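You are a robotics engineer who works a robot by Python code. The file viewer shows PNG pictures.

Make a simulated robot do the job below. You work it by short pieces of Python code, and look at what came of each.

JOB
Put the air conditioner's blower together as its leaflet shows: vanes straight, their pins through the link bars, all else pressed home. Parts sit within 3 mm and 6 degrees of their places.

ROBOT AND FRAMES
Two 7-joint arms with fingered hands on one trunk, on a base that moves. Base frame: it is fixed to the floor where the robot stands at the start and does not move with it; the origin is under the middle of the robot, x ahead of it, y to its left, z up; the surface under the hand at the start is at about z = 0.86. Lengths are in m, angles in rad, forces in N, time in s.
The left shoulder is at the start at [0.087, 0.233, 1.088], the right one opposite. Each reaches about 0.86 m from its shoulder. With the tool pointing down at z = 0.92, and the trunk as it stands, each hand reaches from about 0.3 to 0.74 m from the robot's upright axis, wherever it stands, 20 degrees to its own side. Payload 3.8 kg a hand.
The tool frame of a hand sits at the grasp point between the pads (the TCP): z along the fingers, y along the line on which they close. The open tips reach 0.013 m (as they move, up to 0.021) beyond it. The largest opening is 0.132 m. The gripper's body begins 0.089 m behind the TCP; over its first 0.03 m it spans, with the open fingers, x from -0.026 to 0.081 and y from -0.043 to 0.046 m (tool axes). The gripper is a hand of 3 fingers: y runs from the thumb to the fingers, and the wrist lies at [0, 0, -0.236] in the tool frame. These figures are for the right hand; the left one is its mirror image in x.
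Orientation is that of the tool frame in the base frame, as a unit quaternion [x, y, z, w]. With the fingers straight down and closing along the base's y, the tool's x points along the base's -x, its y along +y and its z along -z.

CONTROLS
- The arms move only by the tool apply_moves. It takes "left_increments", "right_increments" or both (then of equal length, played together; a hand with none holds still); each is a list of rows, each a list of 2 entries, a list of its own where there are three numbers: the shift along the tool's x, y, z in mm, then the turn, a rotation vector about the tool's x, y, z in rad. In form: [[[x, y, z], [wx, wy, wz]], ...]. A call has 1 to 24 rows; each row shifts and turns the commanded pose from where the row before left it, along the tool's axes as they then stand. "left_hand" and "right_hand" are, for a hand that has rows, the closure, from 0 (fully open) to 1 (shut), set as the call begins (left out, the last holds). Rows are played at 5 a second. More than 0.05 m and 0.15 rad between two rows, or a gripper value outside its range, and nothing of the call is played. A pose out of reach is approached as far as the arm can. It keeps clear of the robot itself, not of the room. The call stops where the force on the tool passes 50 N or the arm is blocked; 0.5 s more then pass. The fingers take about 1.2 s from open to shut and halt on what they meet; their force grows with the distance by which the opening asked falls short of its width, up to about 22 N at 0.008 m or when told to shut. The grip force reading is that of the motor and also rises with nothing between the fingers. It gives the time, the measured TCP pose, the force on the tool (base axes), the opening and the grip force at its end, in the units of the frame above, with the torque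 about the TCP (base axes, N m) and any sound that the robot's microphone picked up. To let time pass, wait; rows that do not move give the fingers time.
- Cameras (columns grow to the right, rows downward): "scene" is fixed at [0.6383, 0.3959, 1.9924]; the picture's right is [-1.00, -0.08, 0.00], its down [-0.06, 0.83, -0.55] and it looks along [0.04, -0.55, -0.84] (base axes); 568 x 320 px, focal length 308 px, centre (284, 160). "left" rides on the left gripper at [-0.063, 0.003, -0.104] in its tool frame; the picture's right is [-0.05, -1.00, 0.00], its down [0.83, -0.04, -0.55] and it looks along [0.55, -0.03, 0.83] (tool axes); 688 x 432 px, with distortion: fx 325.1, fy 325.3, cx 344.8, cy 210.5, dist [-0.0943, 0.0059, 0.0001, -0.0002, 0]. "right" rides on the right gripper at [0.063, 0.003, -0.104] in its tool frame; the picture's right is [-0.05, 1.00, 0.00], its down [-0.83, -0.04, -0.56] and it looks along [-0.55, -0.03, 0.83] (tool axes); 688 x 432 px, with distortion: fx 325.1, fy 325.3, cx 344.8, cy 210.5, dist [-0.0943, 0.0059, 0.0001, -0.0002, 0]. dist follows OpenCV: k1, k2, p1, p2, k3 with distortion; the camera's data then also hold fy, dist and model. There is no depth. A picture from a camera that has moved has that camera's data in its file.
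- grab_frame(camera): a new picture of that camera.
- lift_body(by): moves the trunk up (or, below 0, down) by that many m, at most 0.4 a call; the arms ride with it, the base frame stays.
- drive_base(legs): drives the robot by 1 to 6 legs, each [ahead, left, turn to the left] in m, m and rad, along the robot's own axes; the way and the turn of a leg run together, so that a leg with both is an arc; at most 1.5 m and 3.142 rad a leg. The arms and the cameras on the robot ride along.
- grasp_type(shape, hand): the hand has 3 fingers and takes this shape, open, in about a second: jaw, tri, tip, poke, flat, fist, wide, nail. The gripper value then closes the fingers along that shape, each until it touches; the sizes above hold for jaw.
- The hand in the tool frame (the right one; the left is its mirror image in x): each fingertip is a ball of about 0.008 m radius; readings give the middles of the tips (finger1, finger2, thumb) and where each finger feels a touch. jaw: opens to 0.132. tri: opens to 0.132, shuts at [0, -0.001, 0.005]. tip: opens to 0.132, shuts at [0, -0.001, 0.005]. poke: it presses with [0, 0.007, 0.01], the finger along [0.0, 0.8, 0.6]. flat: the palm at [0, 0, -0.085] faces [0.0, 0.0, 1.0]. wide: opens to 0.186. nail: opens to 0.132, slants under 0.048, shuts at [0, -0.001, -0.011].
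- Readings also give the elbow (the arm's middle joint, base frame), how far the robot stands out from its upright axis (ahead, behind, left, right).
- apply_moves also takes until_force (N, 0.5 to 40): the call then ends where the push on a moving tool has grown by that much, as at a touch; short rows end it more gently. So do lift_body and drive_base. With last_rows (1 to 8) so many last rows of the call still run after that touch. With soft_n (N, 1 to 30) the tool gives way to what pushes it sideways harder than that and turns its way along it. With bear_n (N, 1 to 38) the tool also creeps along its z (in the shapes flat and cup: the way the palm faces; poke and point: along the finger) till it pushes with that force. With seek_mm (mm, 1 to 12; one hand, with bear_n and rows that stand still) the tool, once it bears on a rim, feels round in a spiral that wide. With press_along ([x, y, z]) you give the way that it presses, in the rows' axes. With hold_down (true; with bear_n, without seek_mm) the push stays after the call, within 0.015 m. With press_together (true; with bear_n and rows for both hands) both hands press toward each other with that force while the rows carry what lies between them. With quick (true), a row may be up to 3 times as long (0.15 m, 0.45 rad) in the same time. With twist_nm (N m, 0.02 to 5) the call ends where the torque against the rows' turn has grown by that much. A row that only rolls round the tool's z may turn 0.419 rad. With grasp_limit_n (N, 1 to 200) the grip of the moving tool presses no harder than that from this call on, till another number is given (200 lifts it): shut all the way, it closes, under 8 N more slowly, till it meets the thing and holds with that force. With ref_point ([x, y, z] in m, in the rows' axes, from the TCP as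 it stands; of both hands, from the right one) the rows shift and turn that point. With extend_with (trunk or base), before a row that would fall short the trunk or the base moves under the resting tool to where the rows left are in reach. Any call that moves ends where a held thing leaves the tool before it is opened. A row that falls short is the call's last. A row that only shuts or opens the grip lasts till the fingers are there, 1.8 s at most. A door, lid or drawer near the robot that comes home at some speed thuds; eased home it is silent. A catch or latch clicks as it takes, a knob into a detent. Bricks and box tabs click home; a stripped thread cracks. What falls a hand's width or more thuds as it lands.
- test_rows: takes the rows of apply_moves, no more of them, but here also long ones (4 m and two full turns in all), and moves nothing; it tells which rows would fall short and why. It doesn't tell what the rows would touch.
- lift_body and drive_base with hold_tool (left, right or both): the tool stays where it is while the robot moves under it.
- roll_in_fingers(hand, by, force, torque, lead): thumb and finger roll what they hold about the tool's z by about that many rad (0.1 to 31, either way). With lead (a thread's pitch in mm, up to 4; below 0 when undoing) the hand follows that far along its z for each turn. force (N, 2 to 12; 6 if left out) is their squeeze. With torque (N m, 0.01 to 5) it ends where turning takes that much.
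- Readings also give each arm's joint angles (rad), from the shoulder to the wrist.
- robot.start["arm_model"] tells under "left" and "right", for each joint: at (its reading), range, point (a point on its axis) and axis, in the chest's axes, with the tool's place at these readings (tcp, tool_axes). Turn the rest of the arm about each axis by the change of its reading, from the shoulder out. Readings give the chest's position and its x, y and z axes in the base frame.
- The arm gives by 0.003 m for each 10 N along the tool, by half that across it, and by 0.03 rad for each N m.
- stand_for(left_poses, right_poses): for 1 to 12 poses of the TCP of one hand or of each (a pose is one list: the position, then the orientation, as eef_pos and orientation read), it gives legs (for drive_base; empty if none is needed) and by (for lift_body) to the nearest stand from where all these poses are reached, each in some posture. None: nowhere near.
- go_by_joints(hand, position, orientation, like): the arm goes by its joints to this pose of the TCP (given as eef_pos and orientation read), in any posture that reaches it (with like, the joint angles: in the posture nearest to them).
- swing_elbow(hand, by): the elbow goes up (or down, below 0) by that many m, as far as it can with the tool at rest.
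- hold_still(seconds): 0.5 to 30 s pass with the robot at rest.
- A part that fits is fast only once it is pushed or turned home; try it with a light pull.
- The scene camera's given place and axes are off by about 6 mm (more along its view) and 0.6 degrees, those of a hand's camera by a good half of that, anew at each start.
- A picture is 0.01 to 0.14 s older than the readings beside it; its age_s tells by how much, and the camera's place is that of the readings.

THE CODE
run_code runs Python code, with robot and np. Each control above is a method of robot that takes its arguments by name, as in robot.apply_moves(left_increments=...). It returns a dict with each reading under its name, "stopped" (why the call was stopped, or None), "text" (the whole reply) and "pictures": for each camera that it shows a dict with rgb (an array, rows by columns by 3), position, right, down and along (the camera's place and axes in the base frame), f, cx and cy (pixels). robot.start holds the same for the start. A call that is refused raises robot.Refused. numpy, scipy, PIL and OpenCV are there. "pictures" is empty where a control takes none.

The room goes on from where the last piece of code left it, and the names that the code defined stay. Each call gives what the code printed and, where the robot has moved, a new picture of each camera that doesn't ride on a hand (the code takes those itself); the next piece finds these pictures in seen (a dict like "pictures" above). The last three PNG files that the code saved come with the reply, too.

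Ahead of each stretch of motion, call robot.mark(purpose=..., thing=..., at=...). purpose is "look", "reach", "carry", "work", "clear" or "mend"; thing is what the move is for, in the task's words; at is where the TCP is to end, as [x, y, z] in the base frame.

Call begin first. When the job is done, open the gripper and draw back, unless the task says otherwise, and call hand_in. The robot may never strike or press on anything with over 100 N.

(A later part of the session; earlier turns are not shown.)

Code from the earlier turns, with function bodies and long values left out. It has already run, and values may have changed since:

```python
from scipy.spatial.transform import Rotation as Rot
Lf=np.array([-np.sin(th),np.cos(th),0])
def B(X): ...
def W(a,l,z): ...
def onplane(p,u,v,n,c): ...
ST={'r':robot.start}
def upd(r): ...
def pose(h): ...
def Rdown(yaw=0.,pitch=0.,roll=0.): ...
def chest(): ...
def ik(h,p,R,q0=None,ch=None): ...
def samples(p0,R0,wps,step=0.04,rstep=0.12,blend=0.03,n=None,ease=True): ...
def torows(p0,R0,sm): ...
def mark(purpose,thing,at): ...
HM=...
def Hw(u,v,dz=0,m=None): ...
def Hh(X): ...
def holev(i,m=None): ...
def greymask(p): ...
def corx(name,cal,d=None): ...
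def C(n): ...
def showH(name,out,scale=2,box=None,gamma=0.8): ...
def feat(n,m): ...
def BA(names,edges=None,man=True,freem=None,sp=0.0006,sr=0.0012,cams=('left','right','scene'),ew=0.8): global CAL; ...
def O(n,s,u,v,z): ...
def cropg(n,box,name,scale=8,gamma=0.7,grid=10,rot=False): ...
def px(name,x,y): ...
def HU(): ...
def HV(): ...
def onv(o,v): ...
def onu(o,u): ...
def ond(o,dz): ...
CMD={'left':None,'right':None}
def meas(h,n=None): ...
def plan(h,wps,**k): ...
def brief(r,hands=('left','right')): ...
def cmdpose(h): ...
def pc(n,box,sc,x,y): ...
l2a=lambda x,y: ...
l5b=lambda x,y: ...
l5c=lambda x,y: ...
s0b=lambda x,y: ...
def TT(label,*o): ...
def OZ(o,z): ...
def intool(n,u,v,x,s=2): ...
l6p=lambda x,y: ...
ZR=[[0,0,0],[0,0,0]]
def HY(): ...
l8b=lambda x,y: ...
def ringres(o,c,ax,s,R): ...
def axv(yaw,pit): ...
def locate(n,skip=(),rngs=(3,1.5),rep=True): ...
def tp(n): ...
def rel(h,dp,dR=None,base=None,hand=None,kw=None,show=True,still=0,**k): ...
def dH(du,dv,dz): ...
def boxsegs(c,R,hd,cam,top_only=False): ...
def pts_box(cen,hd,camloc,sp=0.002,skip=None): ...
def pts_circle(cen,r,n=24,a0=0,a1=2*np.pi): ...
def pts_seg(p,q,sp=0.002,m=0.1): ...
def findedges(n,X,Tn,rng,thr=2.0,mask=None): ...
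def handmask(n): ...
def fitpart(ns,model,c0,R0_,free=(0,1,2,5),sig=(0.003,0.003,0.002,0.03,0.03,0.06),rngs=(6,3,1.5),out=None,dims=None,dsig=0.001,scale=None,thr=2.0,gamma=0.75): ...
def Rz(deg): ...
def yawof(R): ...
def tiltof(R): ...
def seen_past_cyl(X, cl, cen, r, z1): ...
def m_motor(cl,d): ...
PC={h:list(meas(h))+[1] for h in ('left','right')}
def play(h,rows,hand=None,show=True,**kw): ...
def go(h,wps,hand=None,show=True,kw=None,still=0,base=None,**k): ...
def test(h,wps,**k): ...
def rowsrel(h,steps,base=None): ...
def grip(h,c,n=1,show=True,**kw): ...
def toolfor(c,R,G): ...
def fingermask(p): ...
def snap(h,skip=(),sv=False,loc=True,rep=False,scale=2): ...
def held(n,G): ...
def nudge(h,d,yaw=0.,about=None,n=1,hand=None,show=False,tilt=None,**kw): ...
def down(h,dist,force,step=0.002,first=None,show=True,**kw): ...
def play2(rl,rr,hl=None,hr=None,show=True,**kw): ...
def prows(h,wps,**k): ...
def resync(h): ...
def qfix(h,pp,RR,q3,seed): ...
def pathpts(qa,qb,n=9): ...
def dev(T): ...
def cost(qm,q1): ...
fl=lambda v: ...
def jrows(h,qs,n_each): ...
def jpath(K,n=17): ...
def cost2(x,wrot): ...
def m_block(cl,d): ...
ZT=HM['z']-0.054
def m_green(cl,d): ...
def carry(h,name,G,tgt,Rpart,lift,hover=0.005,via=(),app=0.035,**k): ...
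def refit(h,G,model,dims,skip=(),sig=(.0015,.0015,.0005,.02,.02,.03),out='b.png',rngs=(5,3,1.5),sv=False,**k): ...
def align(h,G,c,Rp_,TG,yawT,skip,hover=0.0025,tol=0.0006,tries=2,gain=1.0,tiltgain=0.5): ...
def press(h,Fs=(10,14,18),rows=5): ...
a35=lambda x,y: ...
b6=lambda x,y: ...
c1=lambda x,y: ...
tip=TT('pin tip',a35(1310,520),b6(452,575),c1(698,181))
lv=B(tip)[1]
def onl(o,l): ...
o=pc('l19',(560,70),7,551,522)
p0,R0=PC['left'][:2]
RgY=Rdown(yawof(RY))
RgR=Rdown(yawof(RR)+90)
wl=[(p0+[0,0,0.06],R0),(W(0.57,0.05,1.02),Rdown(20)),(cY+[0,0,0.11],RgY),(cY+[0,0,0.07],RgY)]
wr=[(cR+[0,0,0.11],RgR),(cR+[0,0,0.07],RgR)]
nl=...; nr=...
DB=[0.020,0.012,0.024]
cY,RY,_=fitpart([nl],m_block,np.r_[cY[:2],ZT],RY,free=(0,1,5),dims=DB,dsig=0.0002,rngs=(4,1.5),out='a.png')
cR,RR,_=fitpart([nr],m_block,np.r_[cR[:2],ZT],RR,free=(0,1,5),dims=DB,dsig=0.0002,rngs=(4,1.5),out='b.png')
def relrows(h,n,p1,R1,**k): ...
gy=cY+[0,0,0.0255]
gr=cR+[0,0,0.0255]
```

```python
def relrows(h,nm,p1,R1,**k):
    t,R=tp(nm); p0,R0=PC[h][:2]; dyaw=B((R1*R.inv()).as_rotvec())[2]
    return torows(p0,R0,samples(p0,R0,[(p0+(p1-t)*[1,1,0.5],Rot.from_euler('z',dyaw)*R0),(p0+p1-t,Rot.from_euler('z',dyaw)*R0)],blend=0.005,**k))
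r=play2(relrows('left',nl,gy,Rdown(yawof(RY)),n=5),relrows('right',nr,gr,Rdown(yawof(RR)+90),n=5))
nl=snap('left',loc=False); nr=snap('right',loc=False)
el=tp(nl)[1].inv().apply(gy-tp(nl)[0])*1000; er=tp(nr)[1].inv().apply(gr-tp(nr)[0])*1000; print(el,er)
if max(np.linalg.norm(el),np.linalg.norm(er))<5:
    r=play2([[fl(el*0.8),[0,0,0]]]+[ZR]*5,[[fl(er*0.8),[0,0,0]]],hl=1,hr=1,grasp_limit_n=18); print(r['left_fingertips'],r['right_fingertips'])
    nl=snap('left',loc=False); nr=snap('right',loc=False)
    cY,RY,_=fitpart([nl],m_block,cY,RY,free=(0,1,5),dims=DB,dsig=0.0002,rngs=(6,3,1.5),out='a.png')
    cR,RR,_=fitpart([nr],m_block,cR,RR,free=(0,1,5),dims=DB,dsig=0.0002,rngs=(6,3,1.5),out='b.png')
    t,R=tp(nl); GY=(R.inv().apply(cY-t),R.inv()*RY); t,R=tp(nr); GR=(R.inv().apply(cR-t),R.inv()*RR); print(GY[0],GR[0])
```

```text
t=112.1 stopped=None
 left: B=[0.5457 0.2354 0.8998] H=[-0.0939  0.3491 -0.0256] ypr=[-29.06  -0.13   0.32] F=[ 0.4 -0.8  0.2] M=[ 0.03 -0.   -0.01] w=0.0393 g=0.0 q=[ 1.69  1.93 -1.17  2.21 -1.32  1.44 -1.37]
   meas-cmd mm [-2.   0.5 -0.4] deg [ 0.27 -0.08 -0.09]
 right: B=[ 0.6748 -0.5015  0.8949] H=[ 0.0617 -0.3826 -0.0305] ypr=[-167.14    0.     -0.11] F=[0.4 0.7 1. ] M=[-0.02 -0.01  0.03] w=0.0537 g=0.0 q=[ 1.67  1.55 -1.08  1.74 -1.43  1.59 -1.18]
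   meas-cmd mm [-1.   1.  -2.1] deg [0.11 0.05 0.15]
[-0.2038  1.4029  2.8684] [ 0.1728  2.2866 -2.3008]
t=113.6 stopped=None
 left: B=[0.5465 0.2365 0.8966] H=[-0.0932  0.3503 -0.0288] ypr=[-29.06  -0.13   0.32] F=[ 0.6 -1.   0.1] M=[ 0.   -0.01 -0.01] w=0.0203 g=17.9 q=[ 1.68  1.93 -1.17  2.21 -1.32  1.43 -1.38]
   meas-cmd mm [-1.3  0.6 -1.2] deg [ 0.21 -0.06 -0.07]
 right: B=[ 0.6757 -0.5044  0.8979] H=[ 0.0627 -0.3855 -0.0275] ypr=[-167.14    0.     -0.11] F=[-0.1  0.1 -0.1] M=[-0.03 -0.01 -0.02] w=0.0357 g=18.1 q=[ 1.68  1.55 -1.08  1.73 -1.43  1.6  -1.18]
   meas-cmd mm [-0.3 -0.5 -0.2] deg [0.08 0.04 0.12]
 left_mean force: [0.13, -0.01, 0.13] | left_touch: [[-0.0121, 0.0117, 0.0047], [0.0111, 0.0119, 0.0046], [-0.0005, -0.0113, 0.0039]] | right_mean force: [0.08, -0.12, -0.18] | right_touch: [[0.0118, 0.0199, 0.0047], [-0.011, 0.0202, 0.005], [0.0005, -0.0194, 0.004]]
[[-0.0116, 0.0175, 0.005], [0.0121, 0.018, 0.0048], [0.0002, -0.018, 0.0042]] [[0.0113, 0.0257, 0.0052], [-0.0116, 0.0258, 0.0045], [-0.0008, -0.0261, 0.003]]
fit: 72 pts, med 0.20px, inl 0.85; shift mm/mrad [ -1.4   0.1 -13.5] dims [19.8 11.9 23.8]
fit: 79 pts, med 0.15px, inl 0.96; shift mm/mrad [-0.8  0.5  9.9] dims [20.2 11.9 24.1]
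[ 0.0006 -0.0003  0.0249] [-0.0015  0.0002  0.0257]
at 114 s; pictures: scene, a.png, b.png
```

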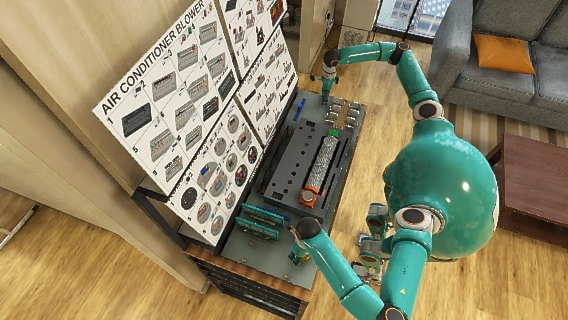

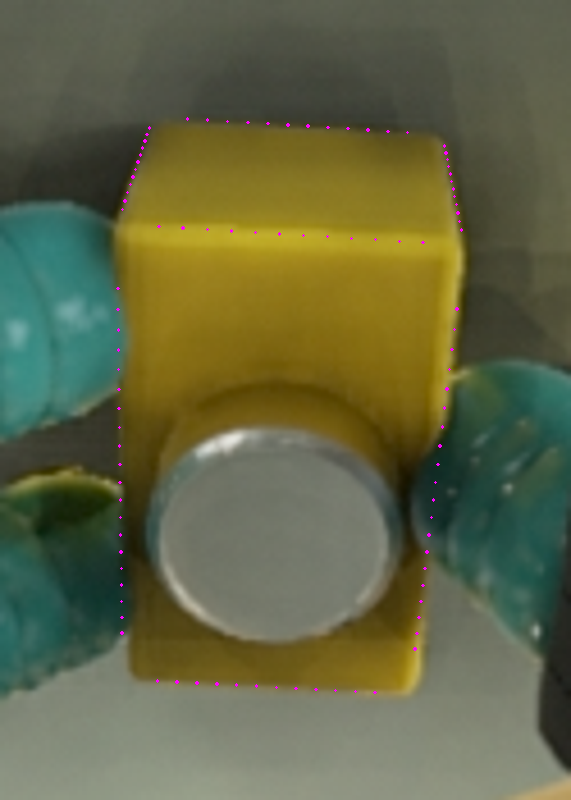

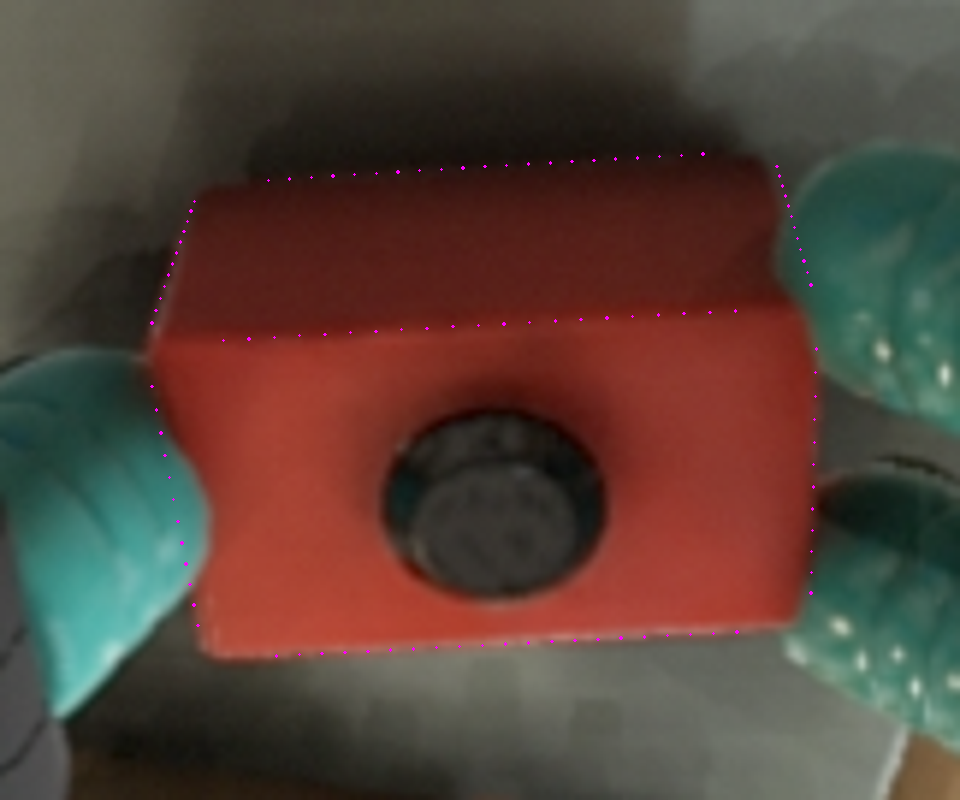

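```python
TY=Hw(HM['blk_u'],-HM['blk_v'],0); sk=('well','mot','grn')
r=carry('left','yellow block',GY,TY,Rz(HY()),1.005,via=[(Hw(0.03,0.05,0.08),Rdown(-10))],app=0.045)
if r: n,c,Rp_,GY=refit('left',GY,m_block,DB,skip=sk,sv=True)
```

```text
20 rows: every row is in reach
t=119.6 stopped=None
 left: B=[ 0.6922 -0.3097  0.9553] H=[ 0.0722 -0.1903  0.0299] ypr=[-1.52  0.06  0.36] F=[-0.5 -0.8 -0.5] M=[ 0.01 -0.02 -0.01] w=0.0204 g=18.1 q=[ 2.34  0.06 -1.29  0.61 -1.42  1.71 -0.54]
   meas-cmd mm [ 1.1 -1.2  0.2] deg [ 0.01 -0.18 -0.02]
 left_touch: [[-0.0126, 0.0115, 0.0049], [0.011, 0.0113, 0.0043], [-0.0004, -0.0121, 0.0038]] | right_touch: [[0.0114, 0.02, 0.005], [-0.0106, 0.0206, 0.0051], [0.0007, -0.02, 0.0043]]
l42 edges 125 med 0.21 corr vs mean reading mm [-0.2 -0.1 -0.3] mrad [-0.  -0.2 -0.6]
fit: 68 pts, med 0.13px, inl 0.97; shift mm/mrad [ -0.2  -0.5  -0.4 -11.6   3.4  18.5] dims [20. 12. 24.]
 part [ 0.0714 -0.1904  0.0032] yaw 1.04 tilt [-0.5624  0.0865]
at 120 s; pictures: scene, l42.png, b.png
```

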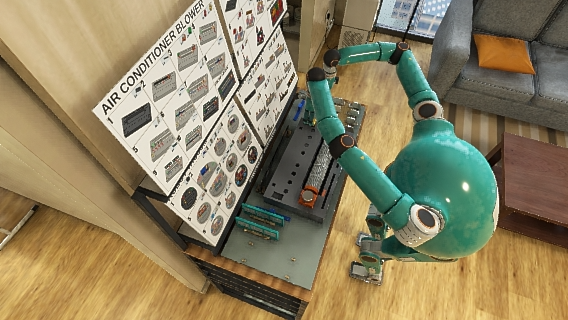

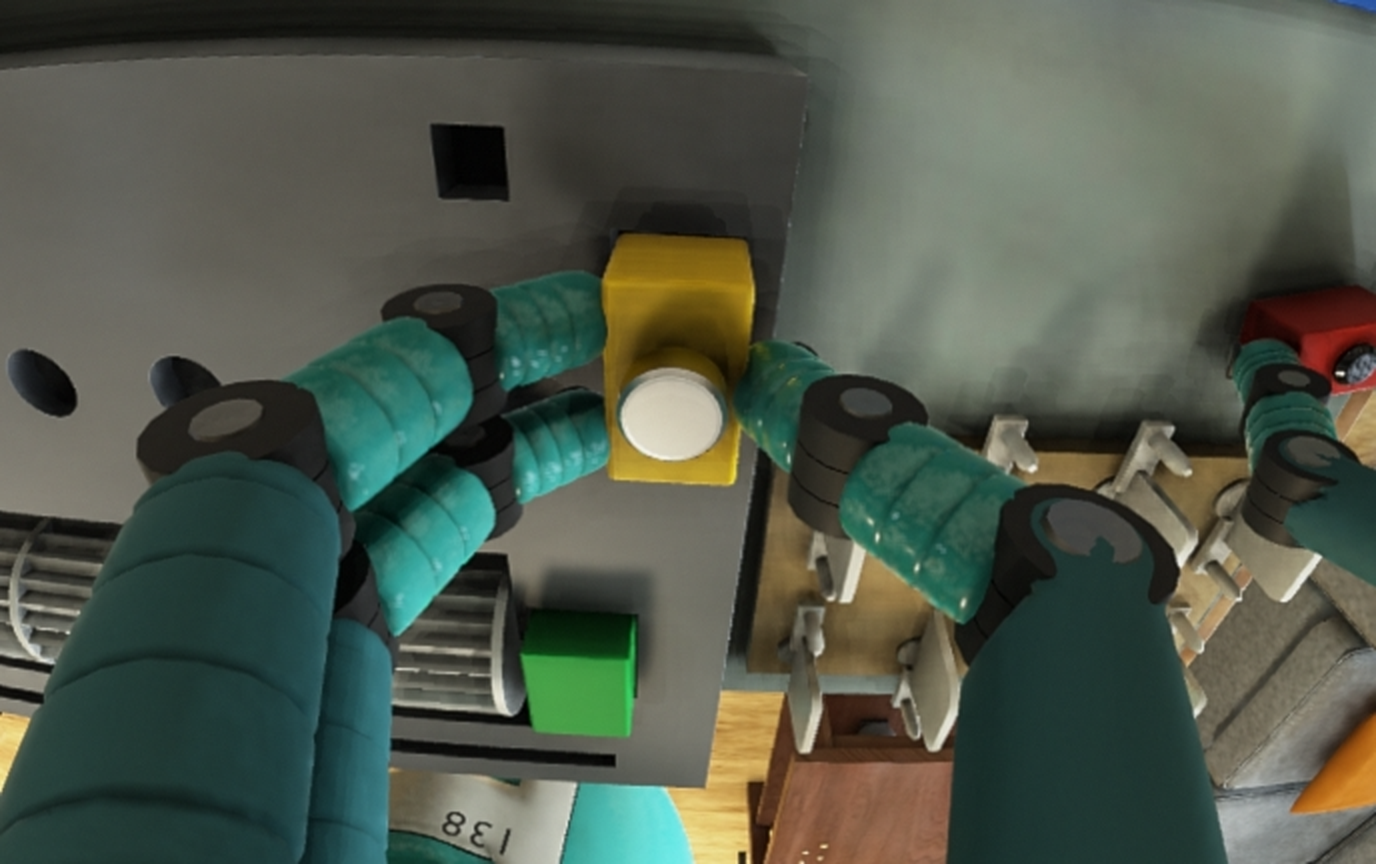

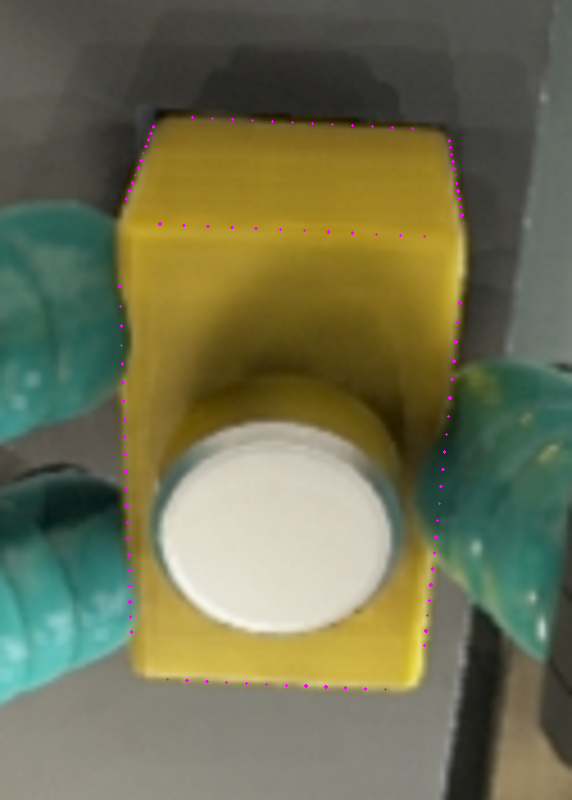

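```python
def insert(h,G,c,Rp_,TG,sk,depth,name,yawT=None,Fs=(11,15,19),f=4):
    yawT=HY() if yawT is None else yawT
    c,Rp_=align(h,G,c,Rp_,TG,yawT,sk,tries=1,gain=0.8)
    e=Hh(TG)-Hh(c)
    r=down(h,Hh(c)[2]+depth+0.001,f,step=0.0025,first=dH(e[0]*.8,e[1]*.8,0))
    n=snap(h,skip=sk); c,Rp_=held(n,G); print(' at',Hh(c))
    ok='heard' in r
    if Hh(c)[2]<-0.0028 and not ok:
        mark('work',name,pose(h)[0]-[0,0,0.002]); ok=press(h,Fs)
    n=snap(h,skip=sk,sv=True); c,Rp_=held(n,G); print(' end',Hh(c),ok); return ok,n,c,Rp_
ok,n,c,Rp_=insert('left',GY,c,Rp_,TY,sk,0.010,'yellow block')
```

```text
aligned [ 0.0696 -0.1888  0.0027] 0.14 [-0.569   0.1148]
t=122.2 stopped=stopped in row 7 (left hand): the force on the tool changed by as much as was asked; the commanded pose now lies on the row's line, as far along as the tool got
 left: B=[ 0.6918 -0.3079  0.947 ] H=[ 0.0718 -0.1885  0.0216] ypr=[-2.44 -0.17  0.32] F=[-1.3  0.3 -0.6] M=[0.02 0.04 0.01] w=0.0207 g=17.9 q=[ 2.32  0.07 -1.29  0.64 -1.43  1.7  -0.53]
   meas-cmd mm [1.2 0.4 6. ] deg [-0.02  0.09  0.1 ]
 left_touch: [[-0.0118, 0.0122, 0.0046], [0.0112, 0.0118, 0.005], [0.0006, -0.0116, 0.004]] | right_touch: [[0.0131, 0.0201, 0.0047], [-0.0106, 0.0198, 0.0051], [-0.0004, -0.0195, 0.0042]] | stopped in row 7 (left hand): the force on the tool changed by as much as was asked; the commanded pose now lies on the row's line, as far along as the tool got
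 at [ 0.0701 -0.1897 -0.0041]
 press 11 [-2.8852 -0.0737 10.9   ] [-0.0064  0.0605  0.01  ] snap [ 0.071  -0.1888  0.0141] [[-0.0116, 0.0126, 0.0033], [0.0121, 0.014, 0.0088], [-0.0005, -0.0143, 0.0058]]
 end [ 0.0698 -0.1892 -0.0117] True
at 123 s; pictures: scene, l45.png
```

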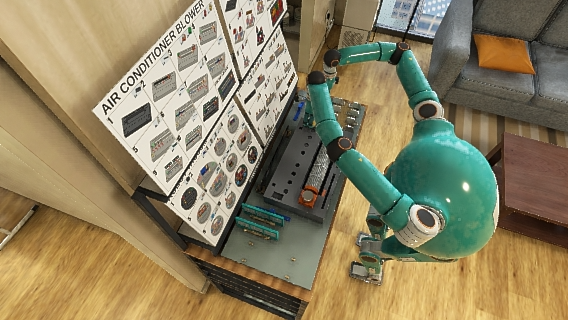

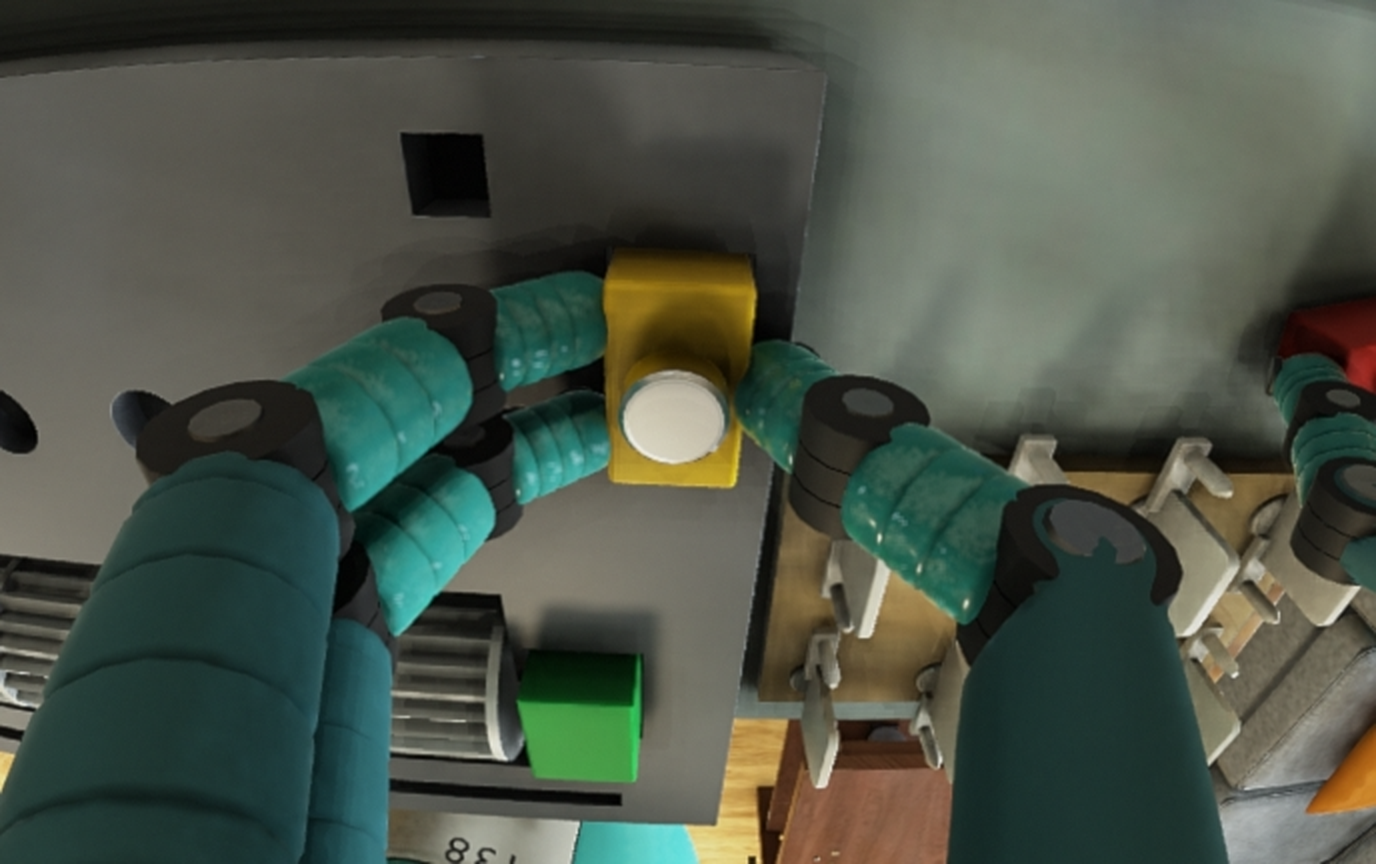

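```python
mark('clear','yellow block',W(0.64,0.29,1.03))
grip('left',0.73,show=False); print(ST['r'].get('heard'))
resync('left'); PC['left'][0]=PC['left'][0]-[0,0,0.003]; p0,R0=PC['left'][:2]
wl=[(p0+[0,0,0.06],R0),(W(0.66,0.0,1.03),Rdown(45)),(W(0.64,0.29,1.03),Rdown(88))]
if test('left',wl,n=20): go('left',wl,blend=0.02)
TR=Hw(HM['blk_u'],HM['blk_v'],0)
for yw in (180,0):
    pt,Rt=toolfor(TR,Rz(HY()+yw),GR); p0,R0=PC['right'][:2]
    print(yw,ik('right',pt,Rt)); test('right',[(np.r_[p0[:2],1.0],R0),(pt+[0,0,0.045],Rt),(pt-[0,0,0.02],Rt)],n=20)
```

```text
None
20 rows: every row is in reach
t=129.7 stopped=None
 left: B=[0.6403 0.2893 1.0262] H=[-0.0014  0.4064  0.1008] ypr=[87.93  0.27  0.37] F=[ 0.3 -0.6 -0.1] M=[ 0.02 -0.    0.  ] w=0.037 g=0.1 q=[ 2.01  1.69 -1.17  1.61 -1.29  1.87  0.4 ]
   meas-cmd mm [ 0.3 -0.7 -3.8] deg [ 0.28  0.36 -0.07]
 right_touch: [[0.0119, 0.0199, 0.0055], [-0.0108, 0.0201, 0.0047], [0.0005, -0.0196, 0.0039]]
180 (array([ 2.3895, -0.1559, -1.2534,  0.1969, -1.4718,  1.6582, -2.2226]), np.float64(0.0026899851363066064), np.float64(0.06327735343898956))
20 rows: right hand would fall short: row 17, 18 (row 17: the arm is stretched; short by 0.012 m and 0.035 rad; no clear posture reaches the last pose from here; it does with the base 0.1 m ahead and 0.0 to the left; it does with the tool turned by [0.122, -0.227, 0.0] rad about the base axes; with extend_with the robot looks for a place from which the rows are in reach)
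right fingertips at the last pose, as now bent (base frame): [[0.725, -0.116, 0.926], [0.717, -0.139, 0.926], [0.672, -0.111, 0.927]]
0 (array([ 2.3897, -0.1549, -1.2587,  0.1935, -1.469 ,  1.6646,  0.914 ]), np.float64(0.002299263942986014), np.float64(0.05405585760679094))
20 rows: right hand would fall short: row 17, 18 (row 17: the arm is stretched; short by 0.006 m and 0.017 rad; no clear posture reaches the last pose from here; it does with the base 0.1 m ahead and 0.0 to the left; it does with the tool turned by [0.122, -0.227, 0.0] rad about the base axes; with extend_with the robot looks for a place from which the rows are in reach)
right fingertips at the last pose, as now bent (base frame): [[0.669, -0.126, 0.925], [0.677, -0.103, 0.925], [0.721, -0.131, 0.926]]
at 130 s; pictures: scene
```

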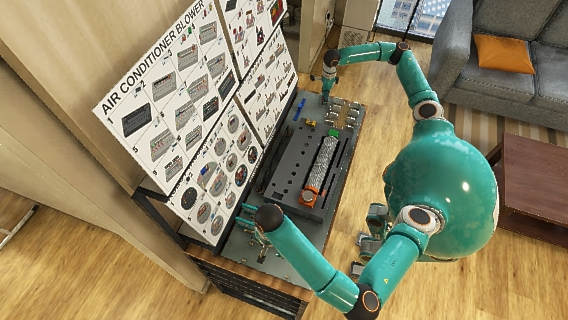

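```python
x,y,hd=ST['r']['robot x, y, heading']; print(B(np.array([x,y,0])))
cp,cR_=chest()
for dl in (0.06,0.08):
    ch=(cp+dl*Lf,cR_); print('dl',dl)
    for h,nm,p,yaw,q7 in [('right','red',TR+[0,0,0.012],268,-2),('right','vane n1',W(0.527,-0.36,0.91),180,-0.3),('right','vane n1',W(0.527,-0.36,0.91),0,2.7),('right','vane f4',W(0.611,-0.511,0.91),0,2.3),('right','vane f1',W(0.611,-0.36,0.91),0,2.6),('right','hole0',Hw(0.048,holev(0),0.03),178,-0.3),('right','hole7',Hw(0.048,holev(7),0.03),178,-0.3),('right','link',W(0.772,-0.42,0.9),180,-0.9),
        ('left','filtR',Hw(-0.102,-0.095,0.05),88,1.5),('left','filtL',Hw(-0.102,0.095,0.05),88,1.5),('left','flap',W(0.775,-0.1,0.92),88,1)]:
        q0_=np.array(ST['r'][h+'_joint angles']); q0_[6]=q7
        q,e1,e2=ik(h,p,Rdown(yaw),q0_,ch); print('  ',nm,yaw,np.round(q,2),round(e1*1000,1),round(e2,3))
```

```text
[ 0.1657 -0.1381  0.    ]
dl 0.06
   red 268 [ 2.24  0.16 -1.22  0.77 -1.52  1.71 -2.  ] 0.0 0.0
   vane n1 180 [ 1.69  1.74 -1.    2.37 -1.29  1.53 -0.49] 0.0 0.0
   vane n1 0 [ 1.69  1.74 -1.    2.37 -1.29  1.53  2.65] 0.0 0.0
   vane f4 0 [ 1.61  1.85 -1.1   1.87 -1.32  1.51  2.03] 0.0 0.0
   vane f1 0 [ 1.72  1.54 -1.03  2.07 -1.38  1.62  2.54] 0.0 0.0
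   hole0 178 [ 1.92  1.22 -1.06  1.8  -1.39  1.77 -0.48] 0.0 0.0
   hole7 178 [ 2.22  0.32 -1.2   1.06 -1.48  1.74 -0.28] 0.0 0.0
   link 180 [ 1.82  1.24 -1.14  1.27 -1.52  1.67 -1.1 ] 0.0 0.0
   filtR 88 [ 2.32  0.38 -1.21  1.62 -1.29  1.66  1.74] 0.0 0.0
   filtL 88 [ 2.17  0.96 -1.13  2.13 -1.21  1.67  1.66] 0.0 0.0
   flap 88 [ 2.16  0.43 -1.31  0.86 -1.47  1.66  0.87] 0.0 0.0
dl 0.08
   red 268 [ 2.21  0.24 -1.22  0.89 -1.51  1.71 -1.96] 0.0 0.0
   vane n1 180 [ 1.68  1.82 -1.02  2.36 -1.29  1.51 -0.57] 0.0 0.0
   vane n1 0 [ 1.68  1.82 -1.02  2.36 -1.29  1.51  2.57] 0.0 0.0
   vane f4 0 [ 1.61  1.87 -1.12  1.83 -1.31  1.51  1.96] 0.0 0.0
   vane f1 0 [ 1.7   1.6  -1.03  2.05 -1.37  1.6   2.47] 0.0 0.0
   hole0 178 [ 1.9   1.27 -1.05  1.8  -1.39  1.77 -0.53] 0.0 0.0
   hole7 178 [ 2.2   0.38 -1.2   1.15 -1.47  1.74 -0.27] 0.0 0.0
   link 180 [ 1.81  1.26 -1.13  1.25 -1.52  1.67 -1.15] 0.0 0.0
   filtR 88 [ 2.34  0.32 -1.21  1.54 -1.3   1.66  1.72] 0.0 0.0
   filtL 88 [ 2.18  0.9  -1.15  2.09 -1.22  1.67  1.68] 0.0 0.0
   flap 88 [ 2.18  0.36 -1.32  0.77 -1.47  1.66  0.85] 0.0 0.0
at 130 s; pictures: none, as the robot has not moved
```

```python
mark('carry','red block',TR+[0,0,0.016])
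p0,R0=PC['right'][:2]
go('right',[(p0+[0,0,0.05],R0),(np.r_[p0[:2],1.005]+0.05*Lf,R0)],blend=0.015)
hd0=ST['r']['robot x, y, heading'][2]
r=upd(robot.drive_base(legs=[[0.0,0.065,0.0]])); print(r['robot x, y, heading'],r['stopped'])
for h in ('left','right'):
    t,R=meas(h); Rc=Rot.from_euler('z',r['robot x, y, heading'][2]-hd0)*PC[h][1]
    PC[h]=[t,Rot.from_rotvec(0.4*(R*Rc.inv()).as_rotvec())*Rc,3]; CMD[h]=None
brief(r)
r=carry('right','red block',GR,TR,Rz(HY()+180),1.005,via=[(Hw(0.06,0.0,0.08),Rdown(240))],app=0.045)
if r: n,c,Rp_,GR=refit('right',GR,m_block,DB,skip=sk,sv=True)
```

```text
t=131.1 stopped=None
 right: B=[ 0.6774 -0.4565  1.0039] H=[ 0.0627 -0.3375  0.0785] ypr=[-167.25   -0.11   -0.  ] F=[ 0.2 -0.  -0.7] M=[ 0.01 -0.01 -0.01] w=0.0358 g=18.1 q=[ 1.9   1.44 -0.98  1.67 -1.35  1.87 -1.06]
   meas-cmd mm [ 1.5 -2.5 -1.1] deg [ 0.   -0.1   0.01]
 right_touch: [[0.012, 0.0196, 0.0044], [-0.0107, 0.0202, 0.0049], [0.0002, -0.0193, 0.0044]]
[0.1347, -0.1195, -0.262] None
t=132.7 stopped=None
 left: B=[0.6395 0.3515 1.0271] H=[-0.0043  0.4685  0.1017] ypr=[88.09  0.27  0.37] F=[-0.2 -0.1  0. ] M=[ 0.    0.02 -0.01] w=0.037 g=0.0 q=[ 2.01  1.69 -1.17  1.61 -1.29  1.87  0.4 ]
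 right: B=[ 0.6772 -0.3918  1.0043] H=[ 0.0602 -0.2729  0.0789] ypr=[-167.25   -0.23   -0.01] F=[ 0.2 -0.1 -0.1] M=[-0.02  0.   -0.02] w=0.0358 g=17.8 q=[ 1.9   1.44 -0.98  1.67 -1.35  1.87 -1.06]
 right_touch: [[0.0124, 0.0193, 0.005], [-0.0103, 0.0193, 0.0054], [0.0007, -0.0197, 0.0033]]
20 rows: every row is in reach
t=136.9 stopped=None
 right: B=[0.7026 0.0692 0.9565] H=[0.0689 0.1887 0.0311] ypr=[-92.48   0.09  -0.07] F=[-0.   0.1 -0.3] M=[ 0.01 -0.02 -0.03] w=0.0358 g=18.4 q=[ 2.3   0.18 -1.27  0.75 -1.44  1.72 -2.  ]
   meas-cmd mm [-1.  -2.   0.4] deg [-0.09 -0.05 -0.04]
 right_touch: [[0.0123, 0.0208, 0.0059], [-0.0111, 0.02, 0.0053], [0.0001, -0.0205, 0.0038]]
r10 edges 153 med 0.12 corr vs mean reading mm [-0.2  0.1 -1.1] mrad [ 0.4 -0.9 -0.5]
fit: 82 pts, med 0.14px, inl 0.87; shift mm/mrad [ 0.2  0.1  0.2 23.6  8.4 -8.7] dims [20. 12. 24.]
 part [0.0694 0.1876 0.0039] yaw 179.37 tilt [-1.4458 -0.5524]
at 137 s; pictures: scene, r10.png, b.png
```

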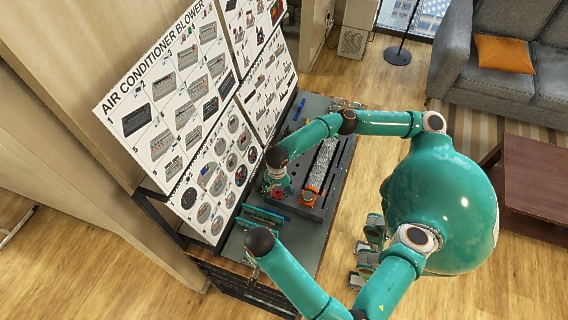

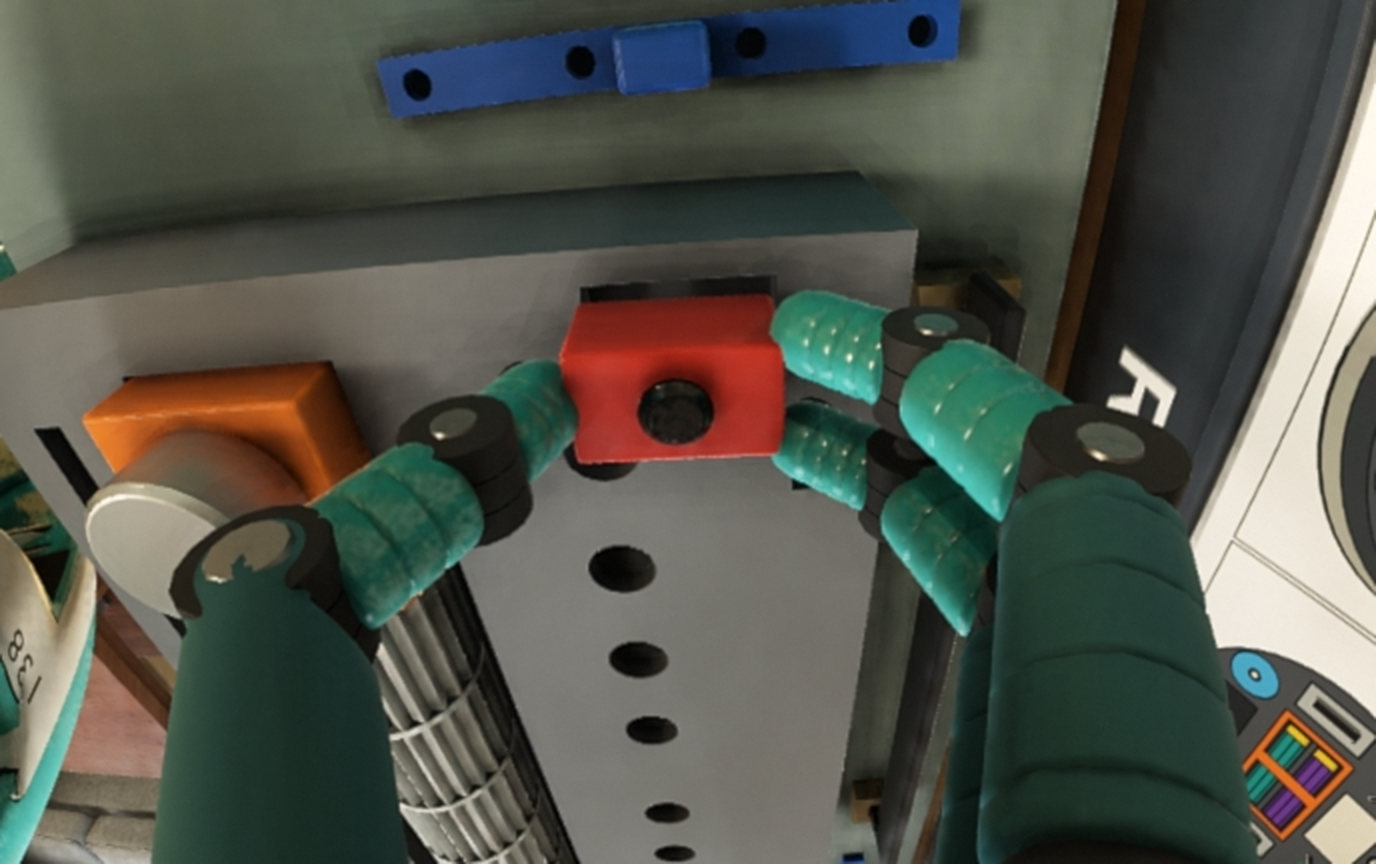

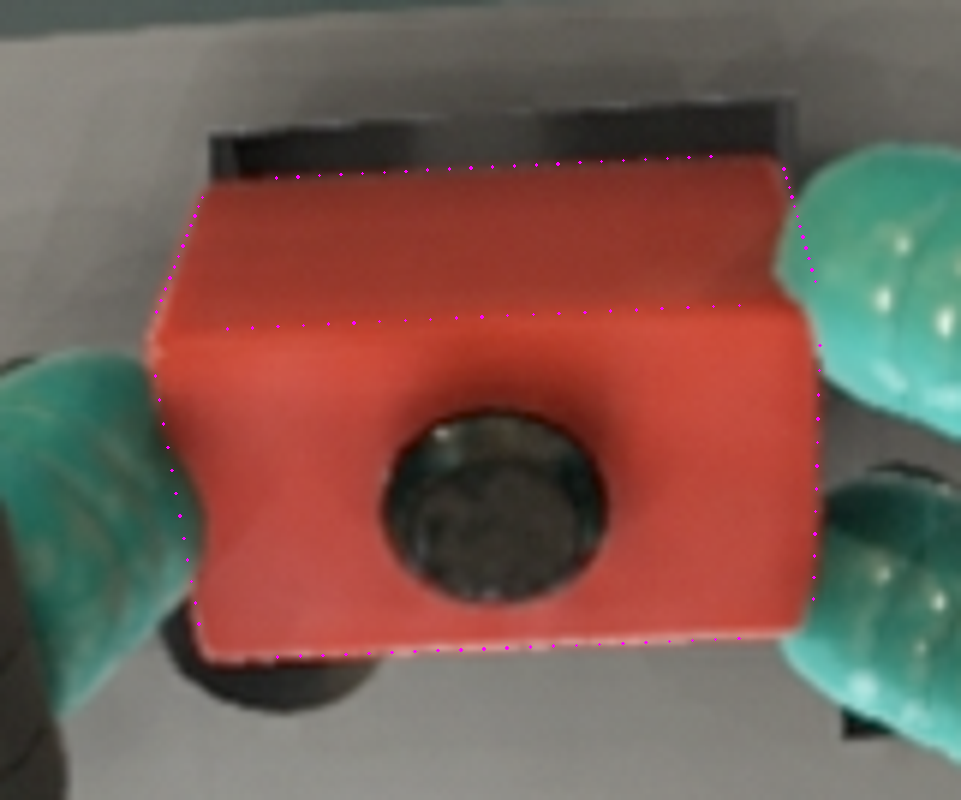

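```python
ok,n,c,Rp_=insert('right',GR,c,Rp_,TR,sk,0.010,'red block',f=6)
```

```text
aligned [0.0698 0.1899 0.0027] 180.3 [-0.7766 -0.1547]
t=139.4 stopped=None
 right: B=[0.7028 0.0716 0.9418] H=[0.069  0.1911 0.0164] ypr=[-91.75  -0.59  -0.42] F=[ 1.1 -0.9  0. ] M=[-0.02 -0.01  0.  ] w=0.0358 g=18.0 q=[ 2.27  0.18 -1.27  0.78 -1.45  1.69 -2.01]
   meas-cmd mm [-1.1  0.8  0.3] deg [-0.09  0.01  0.07]
 right_touch: [[0.0118, 0.0203, 0.0049], [-0.0111, 0.0201, 0.0054], [-0.0001, -0.02, 0.0037]]
 at [ 0.0698  0.1888 -0.0096]
 press 11 [ 1.771  -1.8957 10.4   ] [-0.0359 -0.0203  0.02  ] snap [0.0704 0.1912 0.0138] [[0.0113, 0.0206, 0.006], [-0.0124, 0.0215, 0.0073], [-0.0005, -0.0215, 0.0054]]
 end [ 0.07    0.1883 -0.0122] True
at 141 s; pictures: scene, r13.png
```

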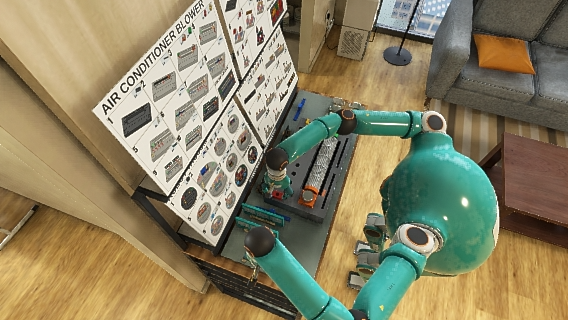

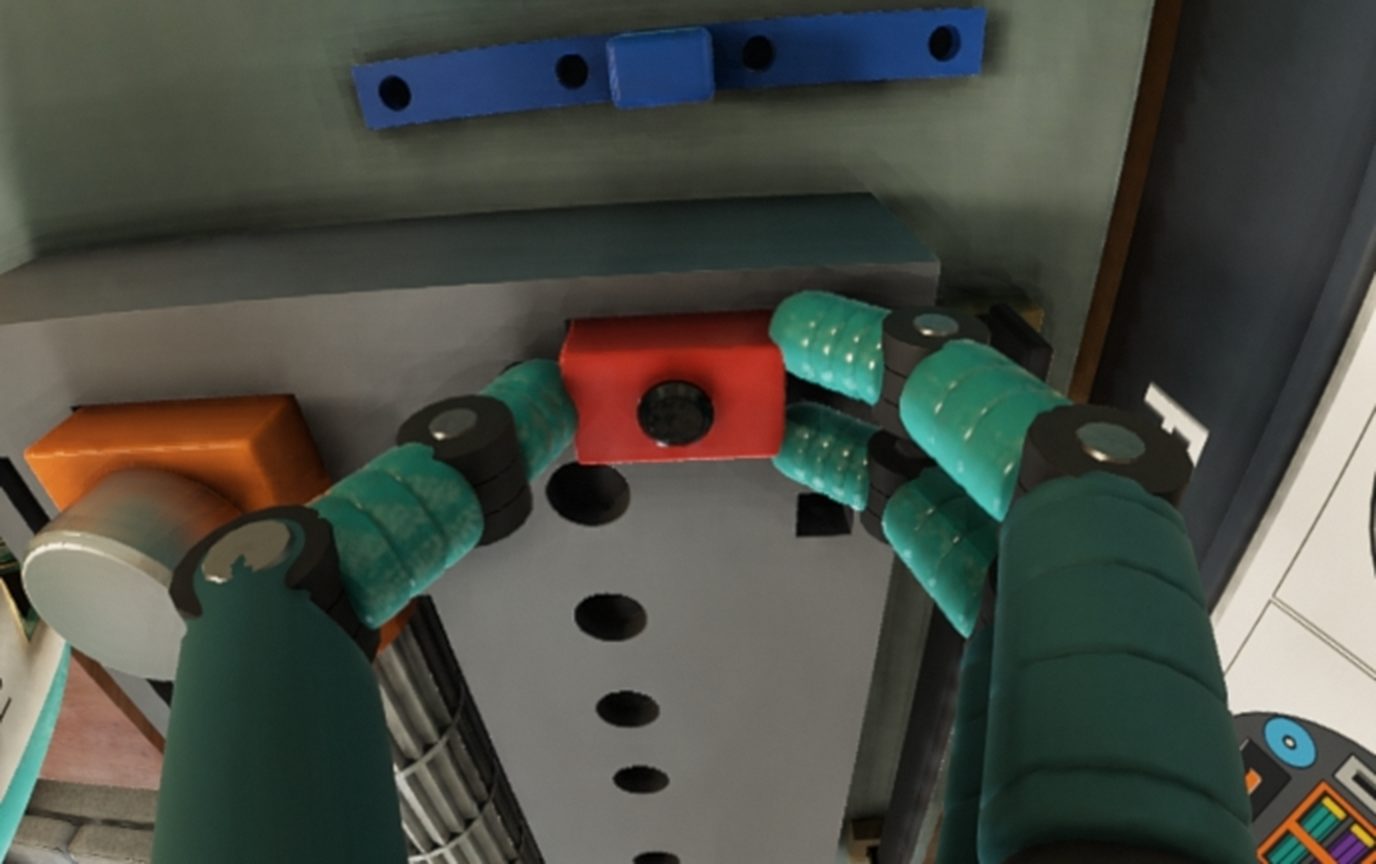

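```python
print('shut joints',intool('r3',574,415,0.010),intool('r3',783,327,0.0215),intool('r3',365,520,0.012),intool('r3',962,427,0.023),'rims',intool('r3',518,428,0.010),intool('r3',839,328,0.0215))
print('w20 joints',intool('l42',866,402,-0.010),intool('l42',438,301,-0.0215),'rims',intool('l42',928,415,-0.010),intool('l42',384,315,-0.0215))
def vis_vane(X,cl,d):
    th_,xf,xt,zt,zb,xc,hc,zc,xp,rp,rh=d
    t=np.linspace(0,1,80)[1:,None]; v=cl-X; Q=X+v/np.linalg.norm(v)*(0.0006+t*0.06); e=0.0003
    blade=(np.abs(Q[:,1])<th_+e)&(Q[:,0]<xf+e)&(Q[:,0]>xt+(Q[:,2]-zb)*0.2-e)&(Q[:,2]<zt+e)&(Q[:,2]>zb)
    crank=(np.abs(Q[:,1])<hc+e)&(Q[:,0]<xc+e)&(Q[:,0]>0)&(Q[:,2]<zc+e)&(Q[:,2]>zb)
    pin=(np.hypot(Q[:,0]-xp,Q[:,1])<rp+e)&(Q[:,2]<0.031)&(Q[:,2]>zb)
    hub=(np.hypot(Q[:,0],Q[:,1])<rh-e)&(Q[:,2]<zb-e)&(Q[:,2]>0)
    return not np.any((blade|crank|pin|hub)[1:])
DV=np.array([0.002,0.016,-0.027,0.0457,0.0108,0.034,0.005,0.0145,0.029,0.003,0.009])
def m_vane(cl,d,free=False):
    th_,xf,xt,zt,zb,xc,hc,zc,xp,rp,rh=d; ps=[]; sy=np.sign(cl[1]); side=abs(cl[1])>0.008
    xt2=xt+(0.038-zb)*0.2
    for s in (-1,1):
        ps+=pts_seg([-0.014,s*th_,zt],[0.013,s*th_,zt],0.0017,0.02)
        if s==sy or cl[0]<xt or not side: ps+=pts_seg([xt,s*th_,zb],[xt2,s*th_,0.038],0.0019)
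        if s==sy or cl[0]>xf or not side: ps+=pts_seg([xf,s*th_,zc+0.002],[xf,s*th_,0.042],0.0019)
        ps+=pts_seg([0.010,s*hc,zc],[xc,s*hc,zc],0.0019)
    ps+=pts_seg([xc,-hc,zc],[xc,hc,zc],0.0013)
    if side: ps+=pts_seg([xt,sy*th_,zb],[-0.010,sy*th_,zb],0.0019)+pts_seg([0.010,sy*hc,zb],[xc,sy*hc,zb],0.0019)
    v=cl[:2]-[DV[8],0]; v=np.array([-v[1],v[0]])/np.linalg.norm(v)
    for s in (-1,1): ps+=pts_seg([xp+s*rp*v[0],s*rp*v[1],zc+0.002],[xp+s*rp*v[0],s*rp*v[1],0.027],0.0017)
    ps+=pts_circle([0,0,zb],rh,28)
    if free:
        a=np.arctan2(cl[1],cl[0]); ps+=pts_circle([0,0,0.0005],rh,16,a-1.3,a+1.45)
    return [p for p,p0 in zip(ps,m_vane0(cl,free,len(ps)) if d is not DV else ps) if vis_vane(p0[:3],cl,DV)] if not RAW[0] else ps
RAW=[False]
def m_vane0(cl,free,n):
    RAW[0]=True
    try: ps=m_vane(cl,DV,free)
    finally: RAW[0]=False
    return ps if len(ps)==n else (ps+[ps[-1]]*n)[:n]
VANES={}
for i,(l,pf_,pn_) in enumerate([(-0.361,180,0),(-0.411,0,180),(-0.461,0,0),(-0.511,180,0)]):
    VANES['f%d'%i]=(W(0.611,l,ZT),Rz(pf_)); VANES['n%d'%i]=(W(0.527,l,ZT),Rz(pn_))
c,R,dv=fitpart(['r6','r2','l1','r7'],m_vane,*VANES['f2'],free=(0,1,5),dims=DV,dsig=0.0007,rngs=(2,1.2),out='a.png',gamma=0.9); print(B(c),yawof(R))
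c,R,dv=fitpart(['r6','r2','l1','l35'],m_vane,*VANES['f1'],free=(0,1,5),dims=DV,dsig=0.0007,rngs=(2,1.2),out='b.png',gamma=0.9); print(B(c),yawof(R))
c,R,dv=fitpart(['r7','r2','l35'],m_vane,*VANES['f0'],free=(0,1,5),dims=DV,dsig=0.0007,rngs=(2,1.2),out='c.png',gamma=0.9); print(B(c),yawof(R))
```

```text
shut joints [ 0.01   -0.0149 -0.0171] [ 0.0215  0.0173 -0.014 ] [ 0.012  -0.0374 -0.042 ] [ 0.023   0.033  -0.0439] rims [ 0.01  -0.023 -0.02 ] [ 0.0215  0.0254 -0.0152]
w20 joints [-0.01   -0.0278 -0.0166] [-0.0215  0.0319 -0.0144] rims [-0.01   -0.0361 -0.0193] [-0.0215  0.0374 -0.0194]
fit: 285 pts, med 0.15px, inl 0.95; shift mm/mrad [ 0.2  0.2 -8. ] dims [  1.9  15.9 -27.3  46.5  12.   33.3   5.3  14.3  29.    3.    8.9]
[ 0.6112 -0.4608  0.8714] -0.45919755141579294
fit: 470 pts, med 0.23px, inl 0.95; shift mm/mrad [ 0.4  0.1 -7.4] dims [  1.8  16.5 -26.9  45.9  11.6  33.7   5.3  14.2  28.4   3.2   9.2]
[ 0.6114 -0.4109  0.8714] -0.42661279990915324
fit: 228 pts, med 0.14px, inl 0.95; shift mm/mrad [ -0.3   0.3 -13.4] dims [  2.   15.9 -26.1  45.3  10.7  33.3   5.2  14.2  29.2   2.2   8.6]
[ 0.6113 -0.3613  0.8714] 179.22992267122103
at 141 s; pictures: a.png, b.png, c.png
```

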